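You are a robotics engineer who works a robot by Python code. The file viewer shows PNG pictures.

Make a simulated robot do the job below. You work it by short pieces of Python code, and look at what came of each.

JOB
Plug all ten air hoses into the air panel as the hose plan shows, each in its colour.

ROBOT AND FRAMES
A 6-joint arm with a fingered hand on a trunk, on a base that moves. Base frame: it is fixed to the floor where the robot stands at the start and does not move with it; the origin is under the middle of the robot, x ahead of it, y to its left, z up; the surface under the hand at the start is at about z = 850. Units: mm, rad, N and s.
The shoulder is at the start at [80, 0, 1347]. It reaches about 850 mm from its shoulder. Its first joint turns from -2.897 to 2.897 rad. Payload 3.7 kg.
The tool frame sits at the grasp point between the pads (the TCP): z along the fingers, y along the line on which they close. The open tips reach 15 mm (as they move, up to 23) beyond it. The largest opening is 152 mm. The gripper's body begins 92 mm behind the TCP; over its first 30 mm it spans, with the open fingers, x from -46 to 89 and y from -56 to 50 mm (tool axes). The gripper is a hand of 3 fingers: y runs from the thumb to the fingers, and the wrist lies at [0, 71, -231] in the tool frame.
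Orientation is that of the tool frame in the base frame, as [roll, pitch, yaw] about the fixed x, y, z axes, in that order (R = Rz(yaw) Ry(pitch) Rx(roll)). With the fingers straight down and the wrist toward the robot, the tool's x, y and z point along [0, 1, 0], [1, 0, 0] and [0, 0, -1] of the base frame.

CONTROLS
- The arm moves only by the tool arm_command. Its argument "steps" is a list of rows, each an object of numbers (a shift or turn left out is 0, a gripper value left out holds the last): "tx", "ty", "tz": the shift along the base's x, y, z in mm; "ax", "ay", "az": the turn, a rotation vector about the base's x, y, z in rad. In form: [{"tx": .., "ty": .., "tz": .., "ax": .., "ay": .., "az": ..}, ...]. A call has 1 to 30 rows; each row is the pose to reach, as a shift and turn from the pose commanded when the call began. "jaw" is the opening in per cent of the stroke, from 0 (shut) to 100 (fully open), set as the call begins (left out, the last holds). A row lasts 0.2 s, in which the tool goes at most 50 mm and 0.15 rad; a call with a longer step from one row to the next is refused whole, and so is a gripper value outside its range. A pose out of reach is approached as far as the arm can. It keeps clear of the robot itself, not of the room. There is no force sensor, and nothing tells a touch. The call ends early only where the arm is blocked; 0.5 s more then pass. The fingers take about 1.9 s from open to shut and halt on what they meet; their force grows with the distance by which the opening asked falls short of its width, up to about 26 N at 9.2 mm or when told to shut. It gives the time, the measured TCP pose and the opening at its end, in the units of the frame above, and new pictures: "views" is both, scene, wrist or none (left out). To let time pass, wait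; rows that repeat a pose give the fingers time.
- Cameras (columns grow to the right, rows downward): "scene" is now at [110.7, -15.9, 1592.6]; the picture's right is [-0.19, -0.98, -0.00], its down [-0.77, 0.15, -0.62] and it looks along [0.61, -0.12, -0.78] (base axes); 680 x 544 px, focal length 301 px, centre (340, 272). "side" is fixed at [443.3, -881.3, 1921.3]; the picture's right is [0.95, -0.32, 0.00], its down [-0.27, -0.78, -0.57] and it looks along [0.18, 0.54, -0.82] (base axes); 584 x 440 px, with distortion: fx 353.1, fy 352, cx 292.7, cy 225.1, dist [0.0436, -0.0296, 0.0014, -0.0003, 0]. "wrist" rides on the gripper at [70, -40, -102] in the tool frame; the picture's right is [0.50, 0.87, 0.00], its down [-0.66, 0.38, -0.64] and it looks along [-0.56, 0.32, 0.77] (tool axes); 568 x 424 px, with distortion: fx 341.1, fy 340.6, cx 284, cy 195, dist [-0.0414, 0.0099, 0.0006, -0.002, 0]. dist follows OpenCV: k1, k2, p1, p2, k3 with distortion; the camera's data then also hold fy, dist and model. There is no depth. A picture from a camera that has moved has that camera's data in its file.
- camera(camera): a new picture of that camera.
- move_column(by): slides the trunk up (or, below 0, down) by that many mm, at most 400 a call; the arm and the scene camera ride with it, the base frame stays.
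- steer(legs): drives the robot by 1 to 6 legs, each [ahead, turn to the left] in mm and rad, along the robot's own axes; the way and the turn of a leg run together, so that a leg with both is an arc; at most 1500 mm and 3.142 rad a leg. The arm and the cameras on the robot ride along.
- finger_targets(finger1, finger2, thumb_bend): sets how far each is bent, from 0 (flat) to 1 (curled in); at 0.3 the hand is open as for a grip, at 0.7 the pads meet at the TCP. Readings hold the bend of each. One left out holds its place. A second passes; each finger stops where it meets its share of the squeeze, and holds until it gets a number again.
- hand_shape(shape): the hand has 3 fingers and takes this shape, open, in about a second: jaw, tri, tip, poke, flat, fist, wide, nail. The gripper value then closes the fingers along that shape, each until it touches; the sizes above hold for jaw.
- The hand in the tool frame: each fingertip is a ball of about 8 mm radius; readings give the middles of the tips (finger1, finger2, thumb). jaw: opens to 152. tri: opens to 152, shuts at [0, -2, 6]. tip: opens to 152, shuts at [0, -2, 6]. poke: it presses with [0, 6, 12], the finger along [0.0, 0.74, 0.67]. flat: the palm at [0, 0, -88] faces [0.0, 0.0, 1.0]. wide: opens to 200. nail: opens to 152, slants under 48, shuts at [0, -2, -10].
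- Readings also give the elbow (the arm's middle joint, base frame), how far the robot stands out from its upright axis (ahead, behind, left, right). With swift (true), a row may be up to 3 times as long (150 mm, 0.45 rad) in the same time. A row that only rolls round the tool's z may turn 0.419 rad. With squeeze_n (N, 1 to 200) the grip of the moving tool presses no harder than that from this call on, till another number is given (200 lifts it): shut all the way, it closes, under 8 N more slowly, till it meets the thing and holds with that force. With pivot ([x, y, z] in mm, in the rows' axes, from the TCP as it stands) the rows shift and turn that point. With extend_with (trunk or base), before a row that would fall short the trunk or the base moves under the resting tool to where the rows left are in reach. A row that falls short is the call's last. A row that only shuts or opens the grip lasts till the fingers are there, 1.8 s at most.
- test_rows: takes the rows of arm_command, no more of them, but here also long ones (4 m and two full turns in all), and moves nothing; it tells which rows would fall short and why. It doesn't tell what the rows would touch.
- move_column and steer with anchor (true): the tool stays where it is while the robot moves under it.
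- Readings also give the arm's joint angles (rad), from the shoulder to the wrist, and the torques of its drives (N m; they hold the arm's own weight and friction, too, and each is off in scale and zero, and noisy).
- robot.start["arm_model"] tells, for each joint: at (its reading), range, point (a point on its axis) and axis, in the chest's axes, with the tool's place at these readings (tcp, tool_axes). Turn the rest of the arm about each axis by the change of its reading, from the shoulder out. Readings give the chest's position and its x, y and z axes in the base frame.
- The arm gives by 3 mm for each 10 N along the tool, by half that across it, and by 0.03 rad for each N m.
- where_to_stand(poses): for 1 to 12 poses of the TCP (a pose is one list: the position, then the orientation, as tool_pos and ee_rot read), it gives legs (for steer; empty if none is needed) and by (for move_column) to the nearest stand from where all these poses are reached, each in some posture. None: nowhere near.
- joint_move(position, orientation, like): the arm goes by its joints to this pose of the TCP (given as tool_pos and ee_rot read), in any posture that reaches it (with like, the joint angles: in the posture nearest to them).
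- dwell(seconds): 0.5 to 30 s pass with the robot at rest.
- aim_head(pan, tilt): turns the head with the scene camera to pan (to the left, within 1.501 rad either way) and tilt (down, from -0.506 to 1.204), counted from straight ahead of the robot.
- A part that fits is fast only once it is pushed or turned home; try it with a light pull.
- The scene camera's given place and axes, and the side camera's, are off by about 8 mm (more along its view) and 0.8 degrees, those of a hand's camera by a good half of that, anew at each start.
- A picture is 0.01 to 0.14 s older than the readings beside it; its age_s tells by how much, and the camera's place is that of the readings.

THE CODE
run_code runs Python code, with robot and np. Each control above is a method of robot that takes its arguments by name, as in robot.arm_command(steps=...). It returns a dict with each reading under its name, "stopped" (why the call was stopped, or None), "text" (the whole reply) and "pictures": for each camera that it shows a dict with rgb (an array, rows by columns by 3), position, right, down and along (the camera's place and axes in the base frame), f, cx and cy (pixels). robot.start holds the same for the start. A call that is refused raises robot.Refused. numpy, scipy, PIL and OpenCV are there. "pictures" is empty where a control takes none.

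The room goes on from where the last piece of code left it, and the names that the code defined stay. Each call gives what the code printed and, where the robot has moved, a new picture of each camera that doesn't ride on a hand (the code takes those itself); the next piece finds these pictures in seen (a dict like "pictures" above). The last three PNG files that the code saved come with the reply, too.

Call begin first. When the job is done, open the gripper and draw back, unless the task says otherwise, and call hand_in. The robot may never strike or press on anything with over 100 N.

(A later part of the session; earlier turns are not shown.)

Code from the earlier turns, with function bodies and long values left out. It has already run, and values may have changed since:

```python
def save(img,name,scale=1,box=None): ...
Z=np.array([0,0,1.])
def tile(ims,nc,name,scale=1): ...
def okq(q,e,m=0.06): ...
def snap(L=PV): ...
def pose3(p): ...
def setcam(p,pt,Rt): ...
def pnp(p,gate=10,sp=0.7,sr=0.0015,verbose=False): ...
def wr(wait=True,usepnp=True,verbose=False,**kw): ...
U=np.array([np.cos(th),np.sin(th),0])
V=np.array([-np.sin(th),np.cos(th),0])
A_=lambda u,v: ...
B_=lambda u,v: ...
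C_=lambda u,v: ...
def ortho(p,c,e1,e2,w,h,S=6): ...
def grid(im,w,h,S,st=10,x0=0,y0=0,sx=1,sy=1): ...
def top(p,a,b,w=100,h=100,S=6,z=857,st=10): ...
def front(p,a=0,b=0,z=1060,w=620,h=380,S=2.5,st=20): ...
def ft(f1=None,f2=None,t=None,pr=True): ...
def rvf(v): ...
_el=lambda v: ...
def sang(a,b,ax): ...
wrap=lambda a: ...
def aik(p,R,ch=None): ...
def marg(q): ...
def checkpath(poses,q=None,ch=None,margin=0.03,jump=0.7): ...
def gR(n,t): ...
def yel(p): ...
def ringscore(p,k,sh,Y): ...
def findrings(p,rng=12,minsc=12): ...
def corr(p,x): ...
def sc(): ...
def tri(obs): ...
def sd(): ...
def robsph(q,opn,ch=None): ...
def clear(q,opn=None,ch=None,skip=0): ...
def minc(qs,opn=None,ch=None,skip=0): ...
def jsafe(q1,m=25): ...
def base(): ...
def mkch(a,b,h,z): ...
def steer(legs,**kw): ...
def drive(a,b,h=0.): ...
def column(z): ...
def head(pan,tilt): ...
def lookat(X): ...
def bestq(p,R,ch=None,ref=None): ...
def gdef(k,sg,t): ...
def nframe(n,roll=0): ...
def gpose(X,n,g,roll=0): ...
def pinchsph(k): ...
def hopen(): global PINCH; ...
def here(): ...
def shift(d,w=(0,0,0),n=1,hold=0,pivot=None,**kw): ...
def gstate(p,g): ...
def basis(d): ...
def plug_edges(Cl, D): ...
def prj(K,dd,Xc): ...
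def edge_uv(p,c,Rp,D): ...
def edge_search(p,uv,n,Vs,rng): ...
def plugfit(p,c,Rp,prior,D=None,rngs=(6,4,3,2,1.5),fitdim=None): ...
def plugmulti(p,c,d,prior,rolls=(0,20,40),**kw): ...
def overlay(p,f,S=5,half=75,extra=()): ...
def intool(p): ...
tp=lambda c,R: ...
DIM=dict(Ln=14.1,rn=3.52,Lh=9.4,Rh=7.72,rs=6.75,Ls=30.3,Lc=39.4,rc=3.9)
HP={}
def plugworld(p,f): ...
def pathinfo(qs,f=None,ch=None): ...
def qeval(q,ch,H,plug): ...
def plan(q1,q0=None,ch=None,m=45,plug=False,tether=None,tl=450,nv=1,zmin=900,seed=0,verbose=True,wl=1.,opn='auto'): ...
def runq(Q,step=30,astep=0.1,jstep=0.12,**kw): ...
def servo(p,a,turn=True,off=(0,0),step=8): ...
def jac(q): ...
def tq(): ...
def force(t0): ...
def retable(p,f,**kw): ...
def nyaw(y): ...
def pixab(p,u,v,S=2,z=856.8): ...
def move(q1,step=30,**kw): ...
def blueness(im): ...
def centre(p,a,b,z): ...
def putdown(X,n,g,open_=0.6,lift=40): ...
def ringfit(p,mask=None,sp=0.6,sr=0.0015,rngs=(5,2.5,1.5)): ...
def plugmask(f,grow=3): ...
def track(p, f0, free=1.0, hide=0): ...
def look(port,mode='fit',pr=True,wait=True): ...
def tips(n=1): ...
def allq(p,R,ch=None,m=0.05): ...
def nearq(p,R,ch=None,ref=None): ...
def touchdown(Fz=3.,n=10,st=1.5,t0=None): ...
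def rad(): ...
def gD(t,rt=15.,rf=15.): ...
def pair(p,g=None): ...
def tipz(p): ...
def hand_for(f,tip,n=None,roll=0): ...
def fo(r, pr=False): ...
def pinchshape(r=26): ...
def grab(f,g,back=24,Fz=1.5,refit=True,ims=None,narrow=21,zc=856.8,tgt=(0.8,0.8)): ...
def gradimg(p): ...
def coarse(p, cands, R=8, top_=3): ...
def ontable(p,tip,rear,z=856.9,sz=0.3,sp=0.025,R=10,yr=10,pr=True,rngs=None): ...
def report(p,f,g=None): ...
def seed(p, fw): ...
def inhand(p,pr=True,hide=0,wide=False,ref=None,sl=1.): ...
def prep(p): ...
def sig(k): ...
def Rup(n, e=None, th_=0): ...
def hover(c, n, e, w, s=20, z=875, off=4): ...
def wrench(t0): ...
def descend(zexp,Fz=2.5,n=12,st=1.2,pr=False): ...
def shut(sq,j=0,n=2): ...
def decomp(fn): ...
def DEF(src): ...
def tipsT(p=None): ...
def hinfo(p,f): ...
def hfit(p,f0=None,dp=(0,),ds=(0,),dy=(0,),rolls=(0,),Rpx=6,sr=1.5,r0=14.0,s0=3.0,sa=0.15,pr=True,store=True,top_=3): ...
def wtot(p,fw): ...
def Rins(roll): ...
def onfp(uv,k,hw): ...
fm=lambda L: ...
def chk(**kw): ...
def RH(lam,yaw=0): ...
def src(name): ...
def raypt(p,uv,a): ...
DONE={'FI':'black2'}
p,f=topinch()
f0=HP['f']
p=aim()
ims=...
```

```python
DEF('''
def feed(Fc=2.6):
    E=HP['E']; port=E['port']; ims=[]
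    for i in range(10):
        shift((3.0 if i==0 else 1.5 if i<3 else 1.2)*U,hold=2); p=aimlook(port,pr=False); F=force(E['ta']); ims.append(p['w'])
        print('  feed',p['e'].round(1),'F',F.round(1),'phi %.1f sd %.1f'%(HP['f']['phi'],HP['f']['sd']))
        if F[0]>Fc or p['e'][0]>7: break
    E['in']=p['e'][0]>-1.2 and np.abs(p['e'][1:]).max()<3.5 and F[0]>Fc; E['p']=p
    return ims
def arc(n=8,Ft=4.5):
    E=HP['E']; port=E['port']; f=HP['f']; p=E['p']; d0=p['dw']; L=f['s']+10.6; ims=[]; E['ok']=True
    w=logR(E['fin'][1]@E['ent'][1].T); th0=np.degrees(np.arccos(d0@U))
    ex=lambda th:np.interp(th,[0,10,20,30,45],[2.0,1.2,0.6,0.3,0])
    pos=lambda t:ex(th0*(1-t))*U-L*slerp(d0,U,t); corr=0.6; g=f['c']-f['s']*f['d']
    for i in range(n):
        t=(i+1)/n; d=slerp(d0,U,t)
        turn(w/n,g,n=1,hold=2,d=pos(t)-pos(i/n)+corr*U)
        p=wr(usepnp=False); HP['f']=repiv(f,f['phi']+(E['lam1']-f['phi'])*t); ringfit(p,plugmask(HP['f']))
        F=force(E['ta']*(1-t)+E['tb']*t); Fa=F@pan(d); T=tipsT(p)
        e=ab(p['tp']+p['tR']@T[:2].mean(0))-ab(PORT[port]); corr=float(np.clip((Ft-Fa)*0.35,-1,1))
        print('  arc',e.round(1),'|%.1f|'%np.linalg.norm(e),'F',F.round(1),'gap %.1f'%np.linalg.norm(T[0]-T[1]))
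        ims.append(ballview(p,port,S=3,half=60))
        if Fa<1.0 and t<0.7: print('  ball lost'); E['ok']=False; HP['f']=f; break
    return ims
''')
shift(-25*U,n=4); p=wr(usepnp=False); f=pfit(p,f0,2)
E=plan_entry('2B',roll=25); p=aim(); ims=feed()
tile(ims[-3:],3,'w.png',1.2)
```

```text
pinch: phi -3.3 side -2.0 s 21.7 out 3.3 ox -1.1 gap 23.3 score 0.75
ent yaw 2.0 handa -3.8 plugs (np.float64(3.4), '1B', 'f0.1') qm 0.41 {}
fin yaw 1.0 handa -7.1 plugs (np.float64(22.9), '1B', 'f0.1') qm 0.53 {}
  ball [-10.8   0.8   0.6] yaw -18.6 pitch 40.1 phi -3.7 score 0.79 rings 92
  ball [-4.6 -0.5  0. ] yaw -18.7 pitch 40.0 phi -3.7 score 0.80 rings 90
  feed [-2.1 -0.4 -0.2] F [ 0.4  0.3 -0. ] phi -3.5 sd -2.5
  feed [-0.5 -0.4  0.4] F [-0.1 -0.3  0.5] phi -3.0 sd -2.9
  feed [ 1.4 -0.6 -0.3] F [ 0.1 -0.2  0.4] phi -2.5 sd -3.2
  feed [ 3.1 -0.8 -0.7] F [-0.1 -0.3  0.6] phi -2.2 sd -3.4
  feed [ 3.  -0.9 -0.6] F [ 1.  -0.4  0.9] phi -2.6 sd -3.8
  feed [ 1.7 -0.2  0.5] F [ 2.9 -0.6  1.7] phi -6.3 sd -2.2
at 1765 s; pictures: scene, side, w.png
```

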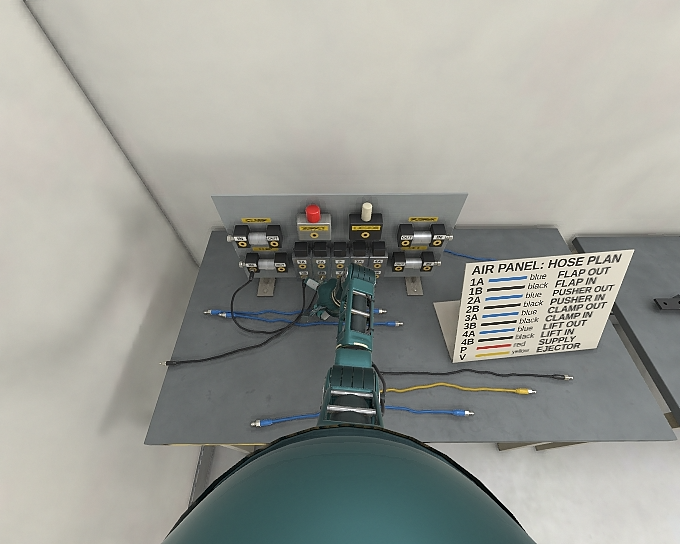

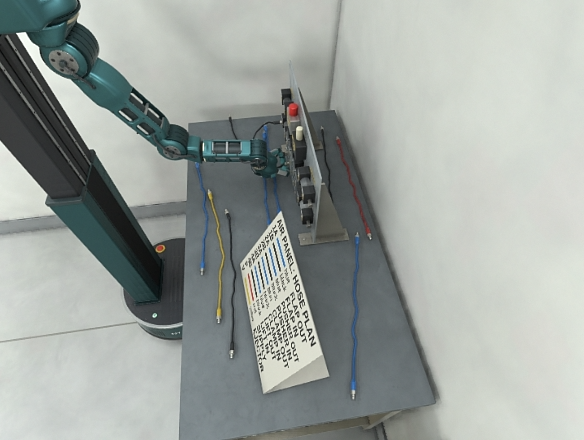

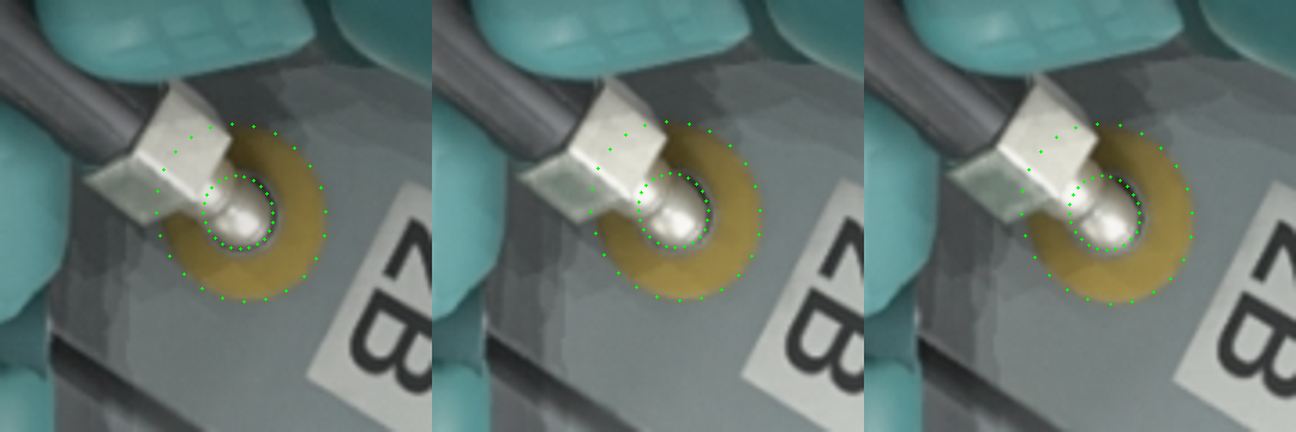

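```python
for n in ['plan_entry','aim','feed','arc','press','letgo','cpush','cfinish','topinch']:
    try:
        print(src(n))
    except Exception as e:
        print(n,e)
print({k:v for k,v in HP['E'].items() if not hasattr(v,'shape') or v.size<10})
```

```text
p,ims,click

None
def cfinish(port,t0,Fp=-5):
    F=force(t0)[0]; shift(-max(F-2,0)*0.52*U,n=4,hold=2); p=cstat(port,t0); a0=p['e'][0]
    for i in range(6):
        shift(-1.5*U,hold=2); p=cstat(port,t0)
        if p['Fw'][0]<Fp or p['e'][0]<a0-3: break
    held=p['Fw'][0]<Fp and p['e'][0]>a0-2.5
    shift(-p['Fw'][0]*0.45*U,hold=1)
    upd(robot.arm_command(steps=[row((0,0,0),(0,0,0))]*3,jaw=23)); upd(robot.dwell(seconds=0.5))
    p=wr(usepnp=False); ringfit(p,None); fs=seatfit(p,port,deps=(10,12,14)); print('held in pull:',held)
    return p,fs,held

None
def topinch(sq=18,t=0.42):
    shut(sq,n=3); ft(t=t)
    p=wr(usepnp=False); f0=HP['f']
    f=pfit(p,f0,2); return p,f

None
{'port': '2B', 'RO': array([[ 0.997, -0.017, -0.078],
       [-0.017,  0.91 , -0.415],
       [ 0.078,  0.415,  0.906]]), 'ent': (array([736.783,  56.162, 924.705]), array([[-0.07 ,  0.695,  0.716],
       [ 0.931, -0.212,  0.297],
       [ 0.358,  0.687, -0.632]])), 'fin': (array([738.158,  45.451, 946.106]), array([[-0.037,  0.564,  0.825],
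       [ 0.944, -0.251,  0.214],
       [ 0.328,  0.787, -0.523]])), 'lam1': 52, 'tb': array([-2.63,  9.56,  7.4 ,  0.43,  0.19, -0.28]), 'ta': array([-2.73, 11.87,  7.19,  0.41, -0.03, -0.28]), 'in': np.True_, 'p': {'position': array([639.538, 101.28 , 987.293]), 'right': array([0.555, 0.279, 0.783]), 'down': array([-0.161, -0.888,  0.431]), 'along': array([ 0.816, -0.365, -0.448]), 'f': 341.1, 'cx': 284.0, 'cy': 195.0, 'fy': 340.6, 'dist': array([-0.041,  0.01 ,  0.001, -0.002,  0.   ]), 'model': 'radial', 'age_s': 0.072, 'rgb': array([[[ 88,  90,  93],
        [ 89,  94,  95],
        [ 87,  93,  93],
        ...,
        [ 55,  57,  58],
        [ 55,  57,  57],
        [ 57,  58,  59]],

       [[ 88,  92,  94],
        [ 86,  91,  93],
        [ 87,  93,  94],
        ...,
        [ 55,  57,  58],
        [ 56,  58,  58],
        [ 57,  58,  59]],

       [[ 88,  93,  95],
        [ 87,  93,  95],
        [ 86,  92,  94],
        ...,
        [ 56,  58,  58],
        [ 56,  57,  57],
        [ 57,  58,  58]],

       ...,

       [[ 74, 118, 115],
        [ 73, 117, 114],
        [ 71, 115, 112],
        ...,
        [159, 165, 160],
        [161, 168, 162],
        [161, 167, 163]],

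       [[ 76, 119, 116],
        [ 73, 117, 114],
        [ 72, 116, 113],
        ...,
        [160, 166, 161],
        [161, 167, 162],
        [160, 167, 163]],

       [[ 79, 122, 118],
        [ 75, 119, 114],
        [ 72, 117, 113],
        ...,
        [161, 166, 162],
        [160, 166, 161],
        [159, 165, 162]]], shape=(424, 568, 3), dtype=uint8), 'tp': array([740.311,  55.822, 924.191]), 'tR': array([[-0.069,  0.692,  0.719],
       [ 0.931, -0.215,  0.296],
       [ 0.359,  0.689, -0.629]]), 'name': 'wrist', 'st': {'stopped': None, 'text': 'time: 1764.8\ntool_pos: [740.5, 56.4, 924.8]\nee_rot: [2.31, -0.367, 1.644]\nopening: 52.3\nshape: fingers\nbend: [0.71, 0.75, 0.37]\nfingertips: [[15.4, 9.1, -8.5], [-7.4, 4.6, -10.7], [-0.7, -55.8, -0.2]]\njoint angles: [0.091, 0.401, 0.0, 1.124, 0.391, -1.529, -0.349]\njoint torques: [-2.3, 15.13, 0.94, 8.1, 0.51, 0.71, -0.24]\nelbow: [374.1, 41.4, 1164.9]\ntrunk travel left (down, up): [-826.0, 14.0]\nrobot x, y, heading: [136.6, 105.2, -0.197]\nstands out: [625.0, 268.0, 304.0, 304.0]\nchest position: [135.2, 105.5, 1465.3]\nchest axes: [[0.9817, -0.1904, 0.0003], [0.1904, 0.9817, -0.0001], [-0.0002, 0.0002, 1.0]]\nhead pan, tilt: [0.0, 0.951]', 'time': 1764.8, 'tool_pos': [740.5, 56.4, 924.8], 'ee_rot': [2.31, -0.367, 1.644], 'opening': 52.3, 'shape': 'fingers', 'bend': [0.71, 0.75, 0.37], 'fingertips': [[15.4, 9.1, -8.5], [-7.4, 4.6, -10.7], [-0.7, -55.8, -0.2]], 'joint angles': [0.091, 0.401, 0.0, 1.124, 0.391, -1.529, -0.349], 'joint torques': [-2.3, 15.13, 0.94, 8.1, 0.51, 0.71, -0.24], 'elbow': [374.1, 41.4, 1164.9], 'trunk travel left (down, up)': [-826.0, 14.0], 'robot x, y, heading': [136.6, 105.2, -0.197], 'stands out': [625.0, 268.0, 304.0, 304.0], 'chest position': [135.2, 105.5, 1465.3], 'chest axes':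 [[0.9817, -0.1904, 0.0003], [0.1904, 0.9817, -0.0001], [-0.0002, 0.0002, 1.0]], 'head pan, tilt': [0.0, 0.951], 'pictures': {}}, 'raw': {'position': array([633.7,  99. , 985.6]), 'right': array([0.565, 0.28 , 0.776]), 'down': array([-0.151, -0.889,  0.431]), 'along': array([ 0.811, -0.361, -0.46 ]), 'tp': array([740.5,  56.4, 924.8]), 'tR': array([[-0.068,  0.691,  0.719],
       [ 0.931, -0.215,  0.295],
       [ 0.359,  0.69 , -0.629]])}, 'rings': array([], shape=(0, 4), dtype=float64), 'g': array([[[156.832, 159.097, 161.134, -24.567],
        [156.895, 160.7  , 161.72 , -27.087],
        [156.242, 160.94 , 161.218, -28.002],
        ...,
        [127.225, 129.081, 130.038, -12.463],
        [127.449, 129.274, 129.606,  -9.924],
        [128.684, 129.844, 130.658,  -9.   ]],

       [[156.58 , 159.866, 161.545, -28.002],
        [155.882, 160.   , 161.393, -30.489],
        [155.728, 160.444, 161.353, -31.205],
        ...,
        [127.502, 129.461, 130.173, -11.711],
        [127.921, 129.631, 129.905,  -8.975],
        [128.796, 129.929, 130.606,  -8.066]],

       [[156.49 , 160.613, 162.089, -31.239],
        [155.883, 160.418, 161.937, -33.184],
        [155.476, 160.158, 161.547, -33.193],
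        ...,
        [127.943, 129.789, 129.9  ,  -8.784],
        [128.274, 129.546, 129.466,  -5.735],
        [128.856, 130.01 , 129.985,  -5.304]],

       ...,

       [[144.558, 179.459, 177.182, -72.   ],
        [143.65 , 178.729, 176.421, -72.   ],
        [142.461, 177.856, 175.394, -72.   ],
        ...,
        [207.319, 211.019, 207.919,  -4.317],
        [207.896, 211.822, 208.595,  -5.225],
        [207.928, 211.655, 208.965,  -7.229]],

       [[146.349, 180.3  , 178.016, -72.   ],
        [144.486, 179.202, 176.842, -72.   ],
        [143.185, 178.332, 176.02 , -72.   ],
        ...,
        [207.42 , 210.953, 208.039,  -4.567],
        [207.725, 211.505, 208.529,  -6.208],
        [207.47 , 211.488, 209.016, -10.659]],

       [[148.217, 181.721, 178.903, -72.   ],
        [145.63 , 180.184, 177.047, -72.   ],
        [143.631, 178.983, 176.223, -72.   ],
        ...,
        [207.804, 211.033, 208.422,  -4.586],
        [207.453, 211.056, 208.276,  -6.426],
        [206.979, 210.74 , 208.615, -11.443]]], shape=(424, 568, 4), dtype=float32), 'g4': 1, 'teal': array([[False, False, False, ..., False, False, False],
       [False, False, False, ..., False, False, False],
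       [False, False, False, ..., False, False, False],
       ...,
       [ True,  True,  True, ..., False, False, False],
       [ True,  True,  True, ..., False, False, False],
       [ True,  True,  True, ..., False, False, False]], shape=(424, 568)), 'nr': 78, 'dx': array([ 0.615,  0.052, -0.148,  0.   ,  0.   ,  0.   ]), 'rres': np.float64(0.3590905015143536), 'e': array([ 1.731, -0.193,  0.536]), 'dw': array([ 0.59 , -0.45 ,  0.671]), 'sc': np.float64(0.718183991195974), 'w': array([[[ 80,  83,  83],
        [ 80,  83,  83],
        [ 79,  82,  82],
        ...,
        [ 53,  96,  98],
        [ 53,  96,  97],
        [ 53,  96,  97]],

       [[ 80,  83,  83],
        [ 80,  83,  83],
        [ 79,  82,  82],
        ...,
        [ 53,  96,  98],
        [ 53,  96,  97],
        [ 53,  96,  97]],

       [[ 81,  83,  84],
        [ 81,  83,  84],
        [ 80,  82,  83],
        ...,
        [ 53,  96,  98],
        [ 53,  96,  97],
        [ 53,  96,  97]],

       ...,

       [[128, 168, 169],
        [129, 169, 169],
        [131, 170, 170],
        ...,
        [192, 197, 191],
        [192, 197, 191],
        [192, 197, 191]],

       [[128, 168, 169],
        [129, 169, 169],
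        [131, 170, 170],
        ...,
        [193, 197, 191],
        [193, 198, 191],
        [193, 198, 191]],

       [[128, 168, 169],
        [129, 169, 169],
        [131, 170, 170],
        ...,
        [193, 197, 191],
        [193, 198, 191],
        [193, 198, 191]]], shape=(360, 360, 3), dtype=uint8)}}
at 1765 s; pictures: none, as the robot has not moved
```

```python
for n in ['plan_entry','aim','feed','arc']:
    src(n)
```

```text
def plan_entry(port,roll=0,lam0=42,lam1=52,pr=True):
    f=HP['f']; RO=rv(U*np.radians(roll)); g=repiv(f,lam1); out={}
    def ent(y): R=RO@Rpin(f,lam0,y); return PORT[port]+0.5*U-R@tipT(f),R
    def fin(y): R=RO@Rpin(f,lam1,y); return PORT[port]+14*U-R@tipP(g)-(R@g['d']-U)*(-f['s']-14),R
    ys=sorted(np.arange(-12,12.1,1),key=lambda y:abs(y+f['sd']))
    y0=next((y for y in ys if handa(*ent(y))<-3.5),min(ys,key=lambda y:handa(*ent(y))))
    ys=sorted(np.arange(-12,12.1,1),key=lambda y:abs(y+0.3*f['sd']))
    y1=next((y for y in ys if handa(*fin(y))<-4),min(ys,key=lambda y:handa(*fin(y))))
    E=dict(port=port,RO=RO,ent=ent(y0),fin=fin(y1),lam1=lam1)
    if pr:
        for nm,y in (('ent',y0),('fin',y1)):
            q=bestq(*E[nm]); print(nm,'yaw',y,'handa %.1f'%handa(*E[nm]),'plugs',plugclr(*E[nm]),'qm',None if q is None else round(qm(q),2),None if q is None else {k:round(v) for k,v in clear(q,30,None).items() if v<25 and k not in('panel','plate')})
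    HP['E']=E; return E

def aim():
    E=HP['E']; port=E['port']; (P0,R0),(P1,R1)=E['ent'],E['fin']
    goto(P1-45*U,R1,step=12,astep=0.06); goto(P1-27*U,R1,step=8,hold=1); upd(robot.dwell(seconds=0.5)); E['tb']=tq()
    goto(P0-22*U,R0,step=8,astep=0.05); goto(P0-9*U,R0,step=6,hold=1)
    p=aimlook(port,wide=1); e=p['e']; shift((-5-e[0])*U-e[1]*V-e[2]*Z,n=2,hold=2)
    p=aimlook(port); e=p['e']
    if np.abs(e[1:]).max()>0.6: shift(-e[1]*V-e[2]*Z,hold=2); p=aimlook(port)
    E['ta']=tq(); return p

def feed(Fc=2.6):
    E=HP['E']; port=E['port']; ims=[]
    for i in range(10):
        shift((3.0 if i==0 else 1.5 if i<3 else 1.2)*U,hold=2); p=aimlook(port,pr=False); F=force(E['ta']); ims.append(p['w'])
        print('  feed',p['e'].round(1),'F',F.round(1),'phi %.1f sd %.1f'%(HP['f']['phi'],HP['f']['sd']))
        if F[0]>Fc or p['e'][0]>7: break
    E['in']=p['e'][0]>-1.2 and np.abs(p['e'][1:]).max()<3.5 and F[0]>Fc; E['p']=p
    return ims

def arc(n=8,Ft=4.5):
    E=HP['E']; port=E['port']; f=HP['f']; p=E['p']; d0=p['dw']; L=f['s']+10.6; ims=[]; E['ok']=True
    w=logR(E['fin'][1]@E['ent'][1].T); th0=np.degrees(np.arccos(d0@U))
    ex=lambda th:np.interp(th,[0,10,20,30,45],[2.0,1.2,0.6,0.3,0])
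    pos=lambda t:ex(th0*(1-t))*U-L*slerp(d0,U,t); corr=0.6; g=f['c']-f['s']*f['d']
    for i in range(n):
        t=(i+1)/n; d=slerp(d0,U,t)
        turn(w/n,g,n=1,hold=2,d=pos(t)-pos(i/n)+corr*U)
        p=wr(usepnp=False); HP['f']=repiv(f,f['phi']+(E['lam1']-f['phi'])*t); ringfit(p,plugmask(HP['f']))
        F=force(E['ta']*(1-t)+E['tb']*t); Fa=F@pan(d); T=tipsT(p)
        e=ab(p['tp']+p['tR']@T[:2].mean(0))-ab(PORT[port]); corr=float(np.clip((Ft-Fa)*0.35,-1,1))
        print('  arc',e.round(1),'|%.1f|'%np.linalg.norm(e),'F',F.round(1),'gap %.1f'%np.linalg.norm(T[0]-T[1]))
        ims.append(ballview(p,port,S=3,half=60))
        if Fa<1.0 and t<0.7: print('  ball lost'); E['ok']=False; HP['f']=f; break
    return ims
at 1765 s; pictures: none, as the robot has not moved
```

```python
for n in ['press','letgo','cpush','pstat','cstat','seatfit','pfit']:
    src(n)
```

```text
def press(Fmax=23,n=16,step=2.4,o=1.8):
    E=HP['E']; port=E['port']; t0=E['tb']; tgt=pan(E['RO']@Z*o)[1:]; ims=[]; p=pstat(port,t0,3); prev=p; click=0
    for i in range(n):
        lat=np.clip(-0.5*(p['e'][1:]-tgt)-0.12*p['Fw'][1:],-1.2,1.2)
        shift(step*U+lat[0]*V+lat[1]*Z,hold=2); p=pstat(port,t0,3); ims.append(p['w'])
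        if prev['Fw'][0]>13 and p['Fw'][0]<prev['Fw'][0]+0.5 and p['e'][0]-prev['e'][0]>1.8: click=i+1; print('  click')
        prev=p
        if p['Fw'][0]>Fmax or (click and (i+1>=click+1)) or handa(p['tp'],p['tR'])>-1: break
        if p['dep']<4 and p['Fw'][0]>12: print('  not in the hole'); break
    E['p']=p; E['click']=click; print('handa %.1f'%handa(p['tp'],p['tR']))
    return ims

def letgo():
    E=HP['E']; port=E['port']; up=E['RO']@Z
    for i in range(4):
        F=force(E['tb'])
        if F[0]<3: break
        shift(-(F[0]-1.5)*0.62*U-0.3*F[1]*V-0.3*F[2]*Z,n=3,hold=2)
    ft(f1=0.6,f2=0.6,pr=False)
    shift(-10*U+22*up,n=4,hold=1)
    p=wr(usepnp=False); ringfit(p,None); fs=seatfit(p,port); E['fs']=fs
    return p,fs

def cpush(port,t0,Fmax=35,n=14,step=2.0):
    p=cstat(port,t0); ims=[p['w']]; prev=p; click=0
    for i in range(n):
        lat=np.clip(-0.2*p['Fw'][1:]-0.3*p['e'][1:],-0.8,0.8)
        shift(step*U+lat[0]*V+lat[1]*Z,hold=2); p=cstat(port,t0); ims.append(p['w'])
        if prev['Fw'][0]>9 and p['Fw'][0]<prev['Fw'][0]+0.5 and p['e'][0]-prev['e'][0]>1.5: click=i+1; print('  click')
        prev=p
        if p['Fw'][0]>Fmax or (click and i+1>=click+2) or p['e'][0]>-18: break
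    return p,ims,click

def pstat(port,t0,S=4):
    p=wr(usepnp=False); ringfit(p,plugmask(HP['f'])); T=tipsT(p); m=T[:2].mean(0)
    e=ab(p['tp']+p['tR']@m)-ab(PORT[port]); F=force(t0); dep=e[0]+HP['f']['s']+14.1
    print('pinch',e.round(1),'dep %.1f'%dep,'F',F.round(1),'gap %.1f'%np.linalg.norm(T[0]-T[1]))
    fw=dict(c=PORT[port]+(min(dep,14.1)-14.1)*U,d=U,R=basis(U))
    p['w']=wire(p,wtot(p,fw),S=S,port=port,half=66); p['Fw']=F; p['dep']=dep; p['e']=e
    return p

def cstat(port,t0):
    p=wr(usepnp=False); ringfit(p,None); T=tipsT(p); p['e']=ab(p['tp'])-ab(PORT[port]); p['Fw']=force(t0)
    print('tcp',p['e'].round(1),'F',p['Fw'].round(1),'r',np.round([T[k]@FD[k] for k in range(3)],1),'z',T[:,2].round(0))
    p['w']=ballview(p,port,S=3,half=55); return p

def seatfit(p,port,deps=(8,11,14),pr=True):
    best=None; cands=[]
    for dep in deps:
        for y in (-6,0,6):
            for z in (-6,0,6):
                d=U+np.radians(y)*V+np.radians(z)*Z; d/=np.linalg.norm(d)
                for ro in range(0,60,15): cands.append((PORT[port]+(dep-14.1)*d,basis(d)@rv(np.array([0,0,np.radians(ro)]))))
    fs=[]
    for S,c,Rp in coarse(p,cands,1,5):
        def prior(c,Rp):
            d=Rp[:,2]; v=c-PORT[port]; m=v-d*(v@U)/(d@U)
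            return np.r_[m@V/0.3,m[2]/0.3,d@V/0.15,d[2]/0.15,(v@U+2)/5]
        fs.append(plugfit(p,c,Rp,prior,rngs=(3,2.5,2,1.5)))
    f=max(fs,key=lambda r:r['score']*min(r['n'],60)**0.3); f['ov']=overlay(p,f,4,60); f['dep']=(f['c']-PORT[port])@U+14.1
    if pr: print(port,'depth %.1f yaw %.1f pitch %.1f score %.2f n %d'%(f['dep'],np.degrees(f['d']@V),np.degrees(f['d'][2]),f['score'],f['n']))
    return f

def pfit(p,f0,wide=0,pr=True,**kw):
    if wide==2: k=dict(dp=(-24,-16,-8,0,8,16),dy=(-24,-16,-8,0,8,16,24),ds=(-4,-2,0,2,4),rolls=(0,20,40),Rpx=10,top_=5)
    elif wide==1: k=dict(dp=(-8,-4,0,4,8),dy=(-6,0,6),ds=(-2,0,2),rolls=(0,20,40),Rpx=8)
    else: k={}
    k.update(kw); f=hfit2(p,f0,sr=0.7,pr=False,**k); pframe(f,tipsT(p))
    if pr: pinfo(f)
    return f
at 1765 s; pictures: none, as the robot has not moved
```

```python
ims=arc(); print(HP['E']['ok']); tile(ims,4,'a.png',1)
```

```text
arc [-22.6   9.1 -17.2] |29.8| F [ 2.5 -2.1  3.2] gap 23.3
  arc [-24.9   8.7 -14.5] |30.1| F [ 2.8 -1.6  3.6] gap 23.3
  arc [-26.4   7.4 -12.2] |30.0| F [ 3.3 -1.6  3.5] gap 23.3
  arc [-28.3   5.7  -9.4] |30.3| F [ 3.3 -1.8  3. ] gap 23.3
  arc [-29.4   4.4  -7. ] |30.5| F [ 3.1 -2.   3.4] gap 23.3
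  arc [-30.7   2.2  -3.9] |31.0| F [ 3.4 -2.2  2.7] gap 24.5
  arc [-30.6   2.2  -0.4] |30.6| F [ 3.7 -2.5  2.6] gap 23.9
  arc [-29.1  -0.4   2.5] |29.2| F [ 2.3 -2.5  1.5] gap 24.5
True
at 1775 s; pictures: scene, side, a.png
```

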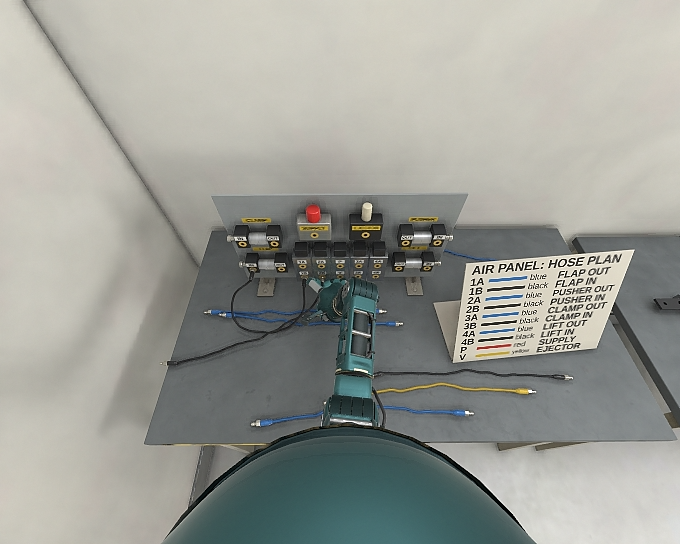

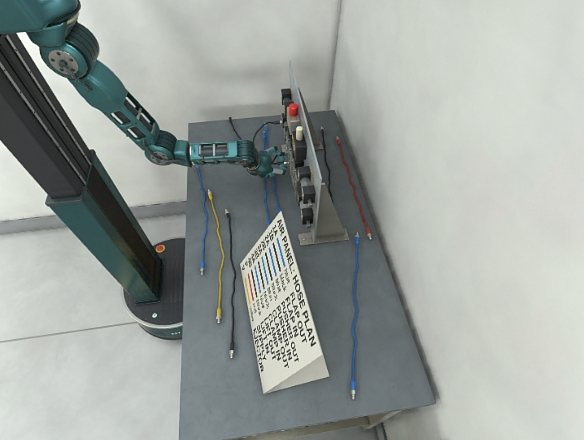

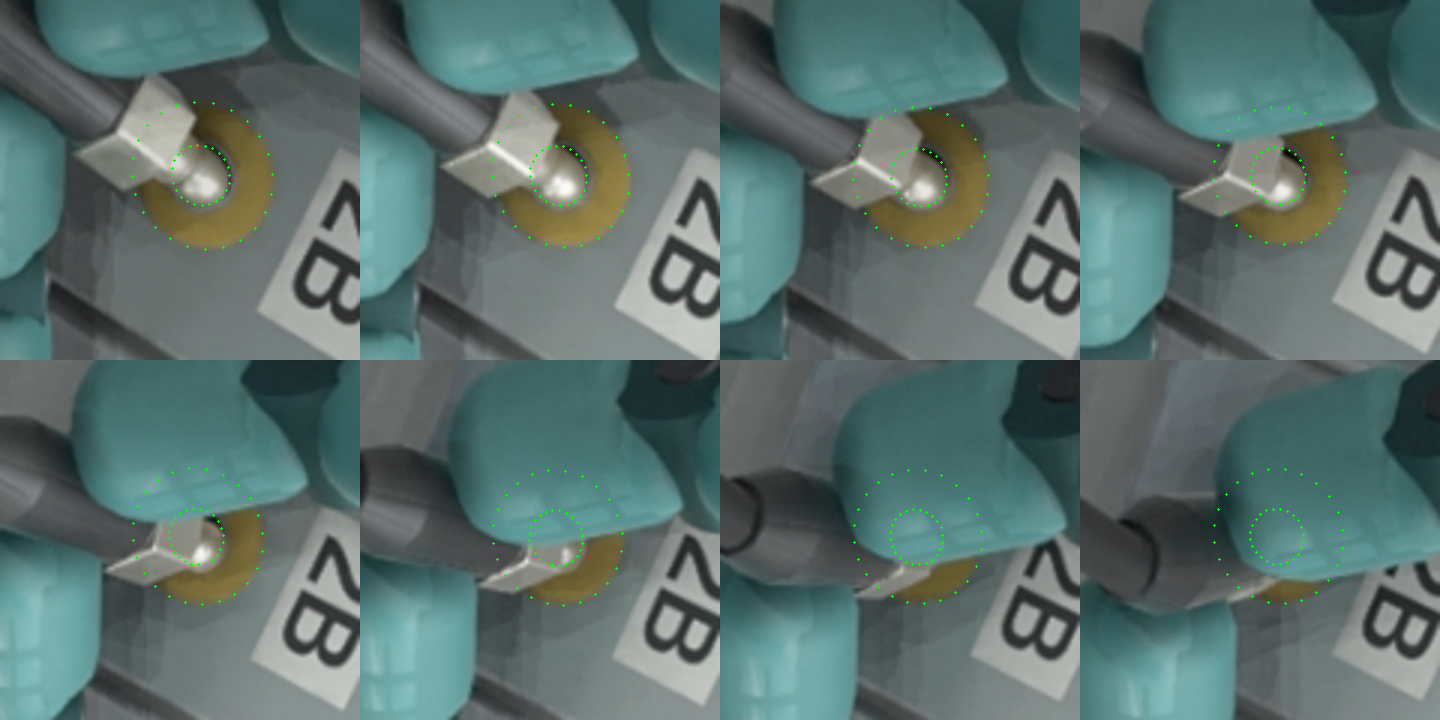

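```python
ims=press(); tile(ims[-8:],4,'a.png',0.9)
```

```text
pinch [-29.1  -0.4   2.6] dep 6.2 F [ 1.8 -2.8  2.2] gap 24.5
pinch [-28.5   0.8   1.6] dep 6.8 F [ 3.8 -2.6  1.2] gap 23.2
pinch [-26.9   1.8   2.1] dep 8.4 F [ 6.3 -2.8  1.1] gap 25.1
pinch [-24.9   1.2   2.2] dep 10.4 F [ 6.7 -3.8  1. ] gap 25.1
pinch [-25.3   0.8   1.8] dep 10.0 F [ 9.6 -4.1  0.9] gap 24.0
pinch [-25.2   0.6   1.3] dep 10.1 F [12.7 -5.6  0.5] gap 24.5
pinch [-25.    1.1   1.8] dep 10.3 F [15.  -6.2  0.2] gap 23.8
pinch [-24.7   1.8   1.5] dep 10.6 F [18.3 -6.2 -0.5] gap 24.4
pinch [-24.3   1.5   2.3] dep 11.0 F [20.5 -7.4  1.1] gap 24.8
pinch [-24.3   1.6   1.8] dep 11.0 F [24.  -7.8  0. ] gap 24.2
handa -5.2
at 1787 s; pictures: scene, side, a.png
```

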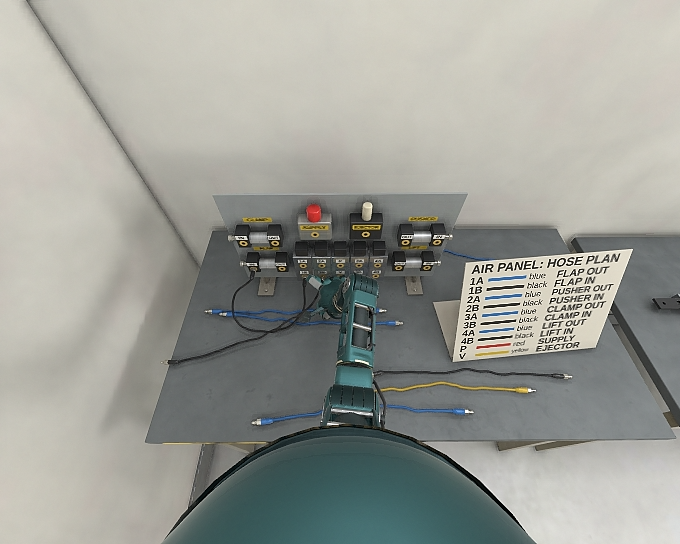

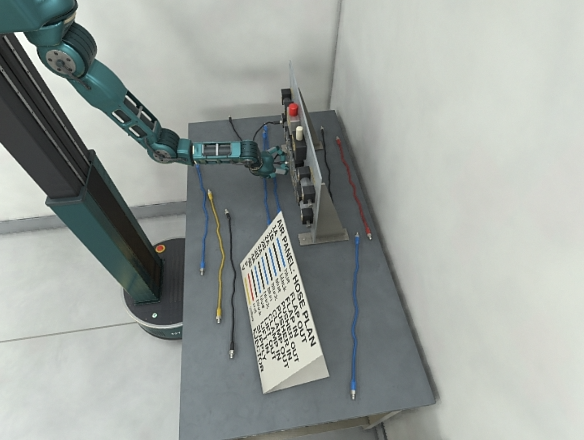

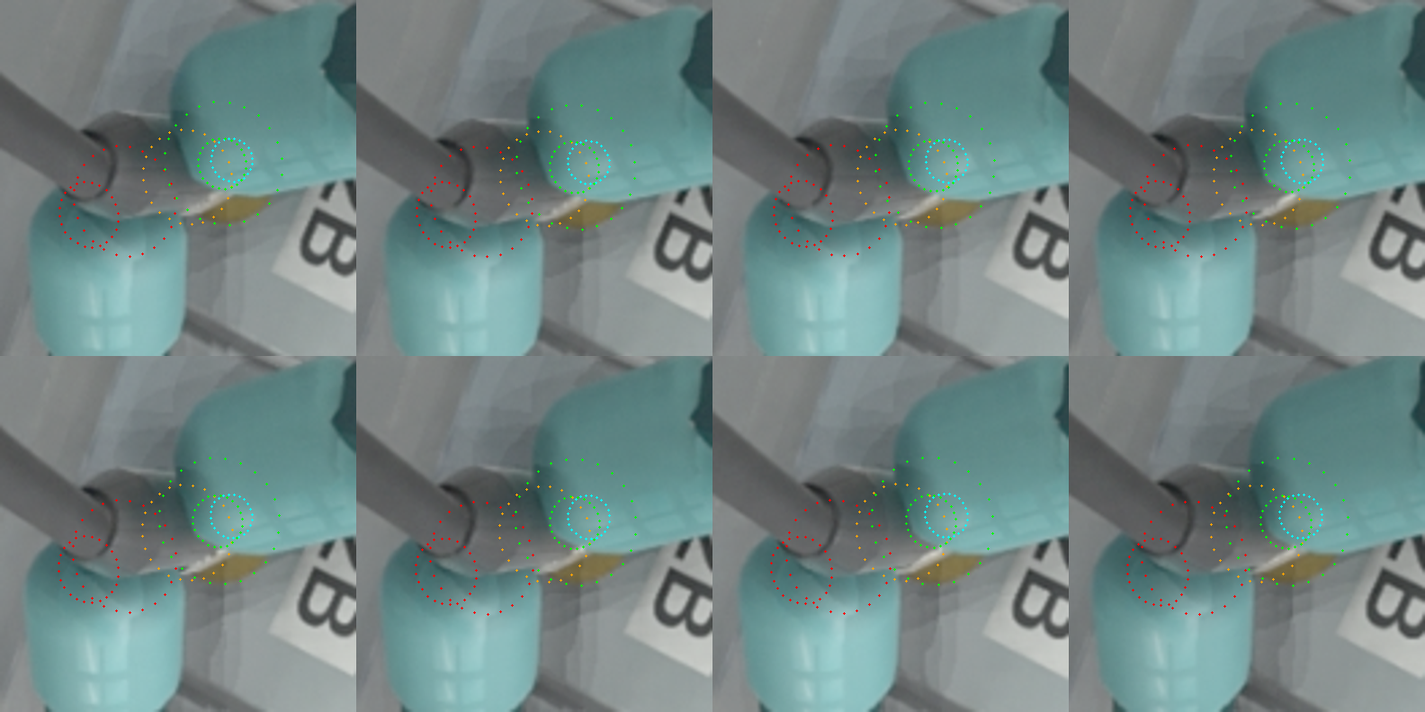

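```python
ims=[]
for d in (-1.5*V+0.7*Z,-1.5*V+0.7*Z,-1.5*V+0.7*Z):
    shift(d,hold=2); p=pstat('2B',HP['E']['tb'],3); ims.append(p['w'])
    if p['dep']>12.5: break
tile(ims,4,'a.png',0.9)
```

```text
pinch [-24.    1.6   1.9] dep 11.3 F [23.9 -9.1  0.4] gap 24.2
pinch [-23.1   0.1   3.8] dep 12.2 F [22.  -9.6  0.2] gap 25.4
pinch [-18.7  -2.1   4.8] dep 16.5 F [15.7 -8.1  0.1] gap 25.2
at 1791 s; pictures: scene, side, a.png
```

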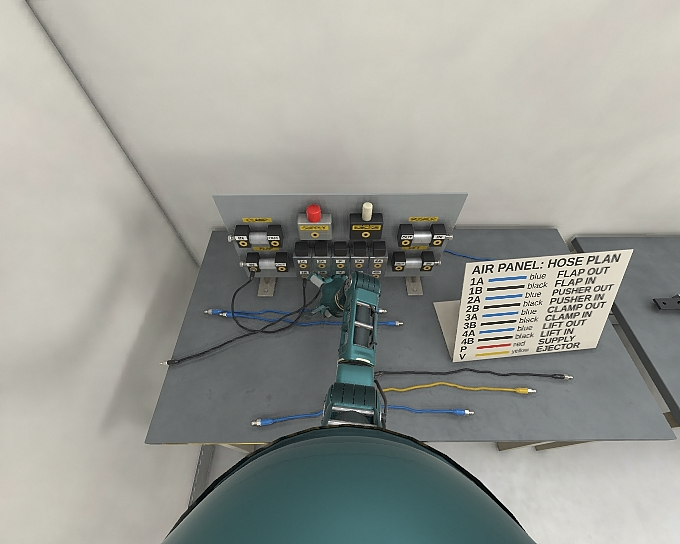

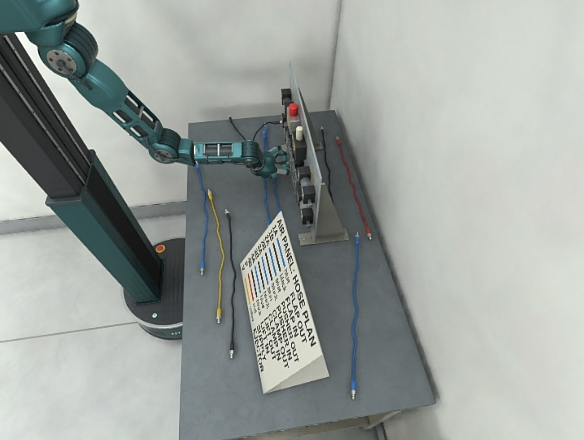

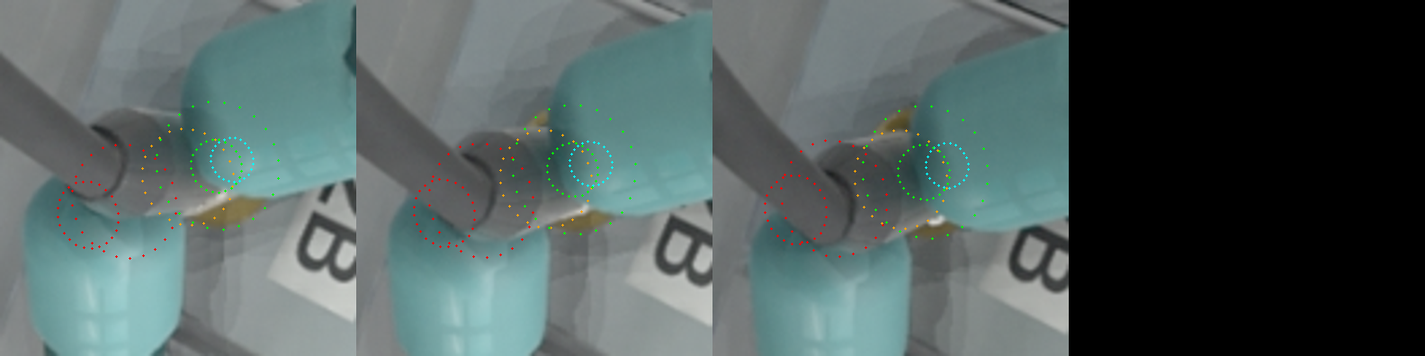

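```python
p,fs=letgo(); save(fs['ov'],'a.png',1); save(p['rgb'],'b.png',2)
```

```text
2B depth 13.6 yaw -3.9 pitch -2.2 score 0.52 n 66
at 1796 s; pictures: scene, side, a.png, b.png
```

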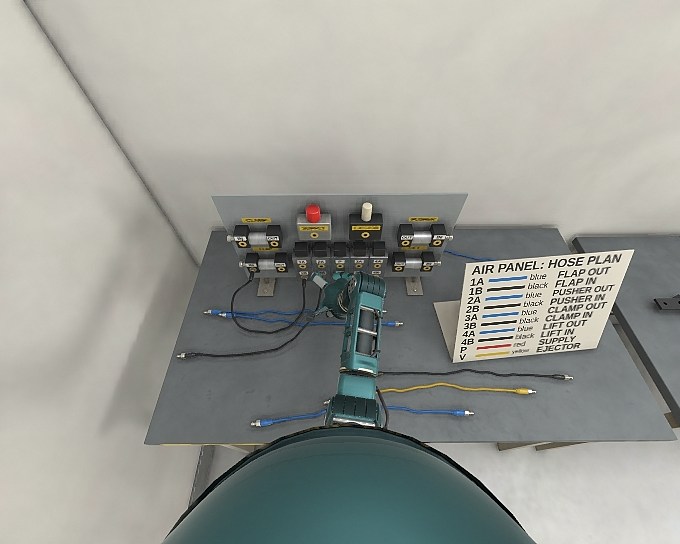

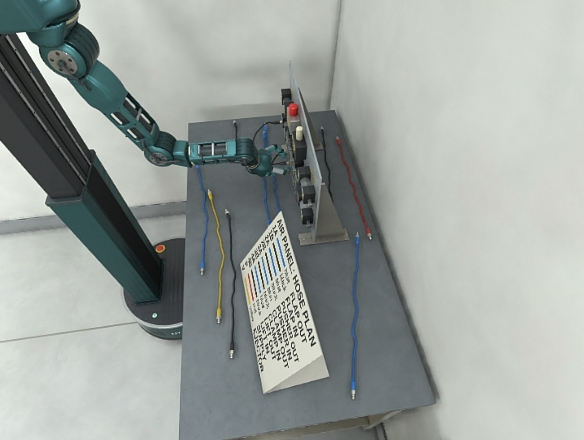

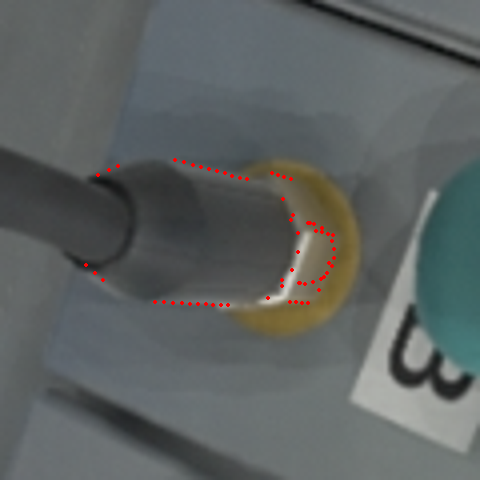

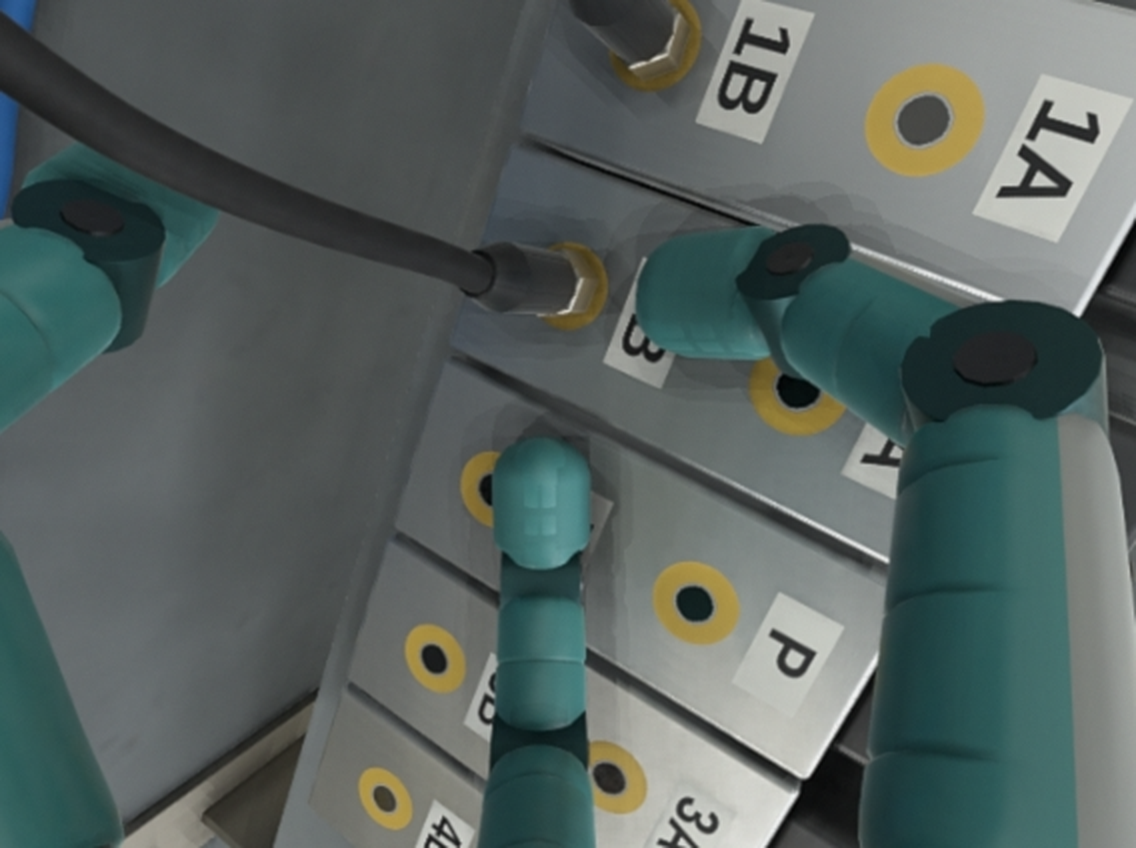

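```python
DONE['2B']='black1'
shift(-15*U+12*Z-12*V,n=3); shift(-50*U+40*Z-20*V,n=4); shift(-20*U+40*Z,n=3,hold=1)
shape('nail',24)
for n in ['pickopts','pickposes','fitstand','setstand','gohover','dopick']:
    try: src(n)
    except Exception as e: print(n,e)
save(top(sc(),-180,-80,1100,500,1.4,z=855,st=50),'a.png',1)
```

```text
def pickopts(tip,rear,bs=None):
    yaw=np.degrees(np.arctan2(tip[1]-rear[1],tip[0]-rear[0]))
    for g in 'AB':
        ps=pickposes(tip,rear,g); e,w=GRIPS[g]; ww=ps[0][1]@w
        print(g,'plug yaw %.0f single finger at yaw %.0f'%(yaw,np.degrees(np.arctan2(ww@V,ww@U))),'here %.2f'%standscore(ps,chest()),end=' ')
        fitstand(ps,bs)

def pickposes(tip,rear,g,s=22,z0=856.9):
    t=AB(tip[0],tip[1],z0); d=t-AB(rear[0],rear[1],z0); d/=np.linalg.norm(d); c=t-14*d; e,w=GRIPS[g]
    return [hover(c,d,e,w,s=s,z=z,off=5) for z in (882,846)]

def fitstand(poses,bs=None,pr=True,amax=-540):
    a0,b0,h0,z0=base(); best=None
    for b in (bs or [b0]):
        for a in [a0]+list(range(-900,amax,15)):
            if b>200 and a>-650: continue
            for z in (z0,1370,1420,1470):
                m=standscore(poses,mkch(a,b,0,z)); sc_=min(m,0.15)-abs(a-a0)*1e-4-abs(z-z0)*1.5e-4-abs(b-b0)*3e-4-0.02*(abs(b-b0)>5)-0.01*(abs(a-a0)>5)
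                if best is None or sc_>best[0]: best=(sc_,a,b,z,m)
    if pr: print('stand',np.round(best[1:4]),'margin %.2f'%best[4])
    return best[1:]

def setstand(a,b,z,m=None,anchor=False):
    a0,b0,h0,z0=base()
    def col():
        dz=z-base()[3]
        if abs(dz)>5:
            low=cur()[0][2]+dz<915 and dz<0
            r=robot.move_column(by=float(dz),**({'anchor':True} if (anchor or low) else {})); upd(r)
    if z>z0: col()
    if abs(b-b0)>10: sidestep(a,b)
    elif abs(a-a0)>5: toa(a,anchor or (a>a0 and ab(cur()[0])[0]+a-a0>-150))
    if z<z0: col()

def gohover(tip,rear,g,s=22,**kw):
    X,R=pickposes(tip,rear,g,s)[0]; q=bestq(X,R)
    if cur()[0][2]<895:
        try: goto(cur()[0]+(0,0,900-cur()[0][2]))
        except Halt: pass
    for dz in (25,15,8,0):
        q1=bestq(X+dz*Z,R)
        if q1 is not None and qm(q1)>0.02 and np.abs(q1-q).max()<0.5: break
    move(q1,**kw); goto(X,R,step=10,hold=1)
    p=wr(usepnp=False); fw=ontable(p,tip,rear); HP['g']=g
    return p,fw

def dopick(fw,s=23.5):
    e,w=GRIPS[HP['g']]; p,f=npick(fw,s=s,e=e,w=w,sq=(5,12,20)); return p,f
at 1804 s; pictures: scene, side, a.png
```

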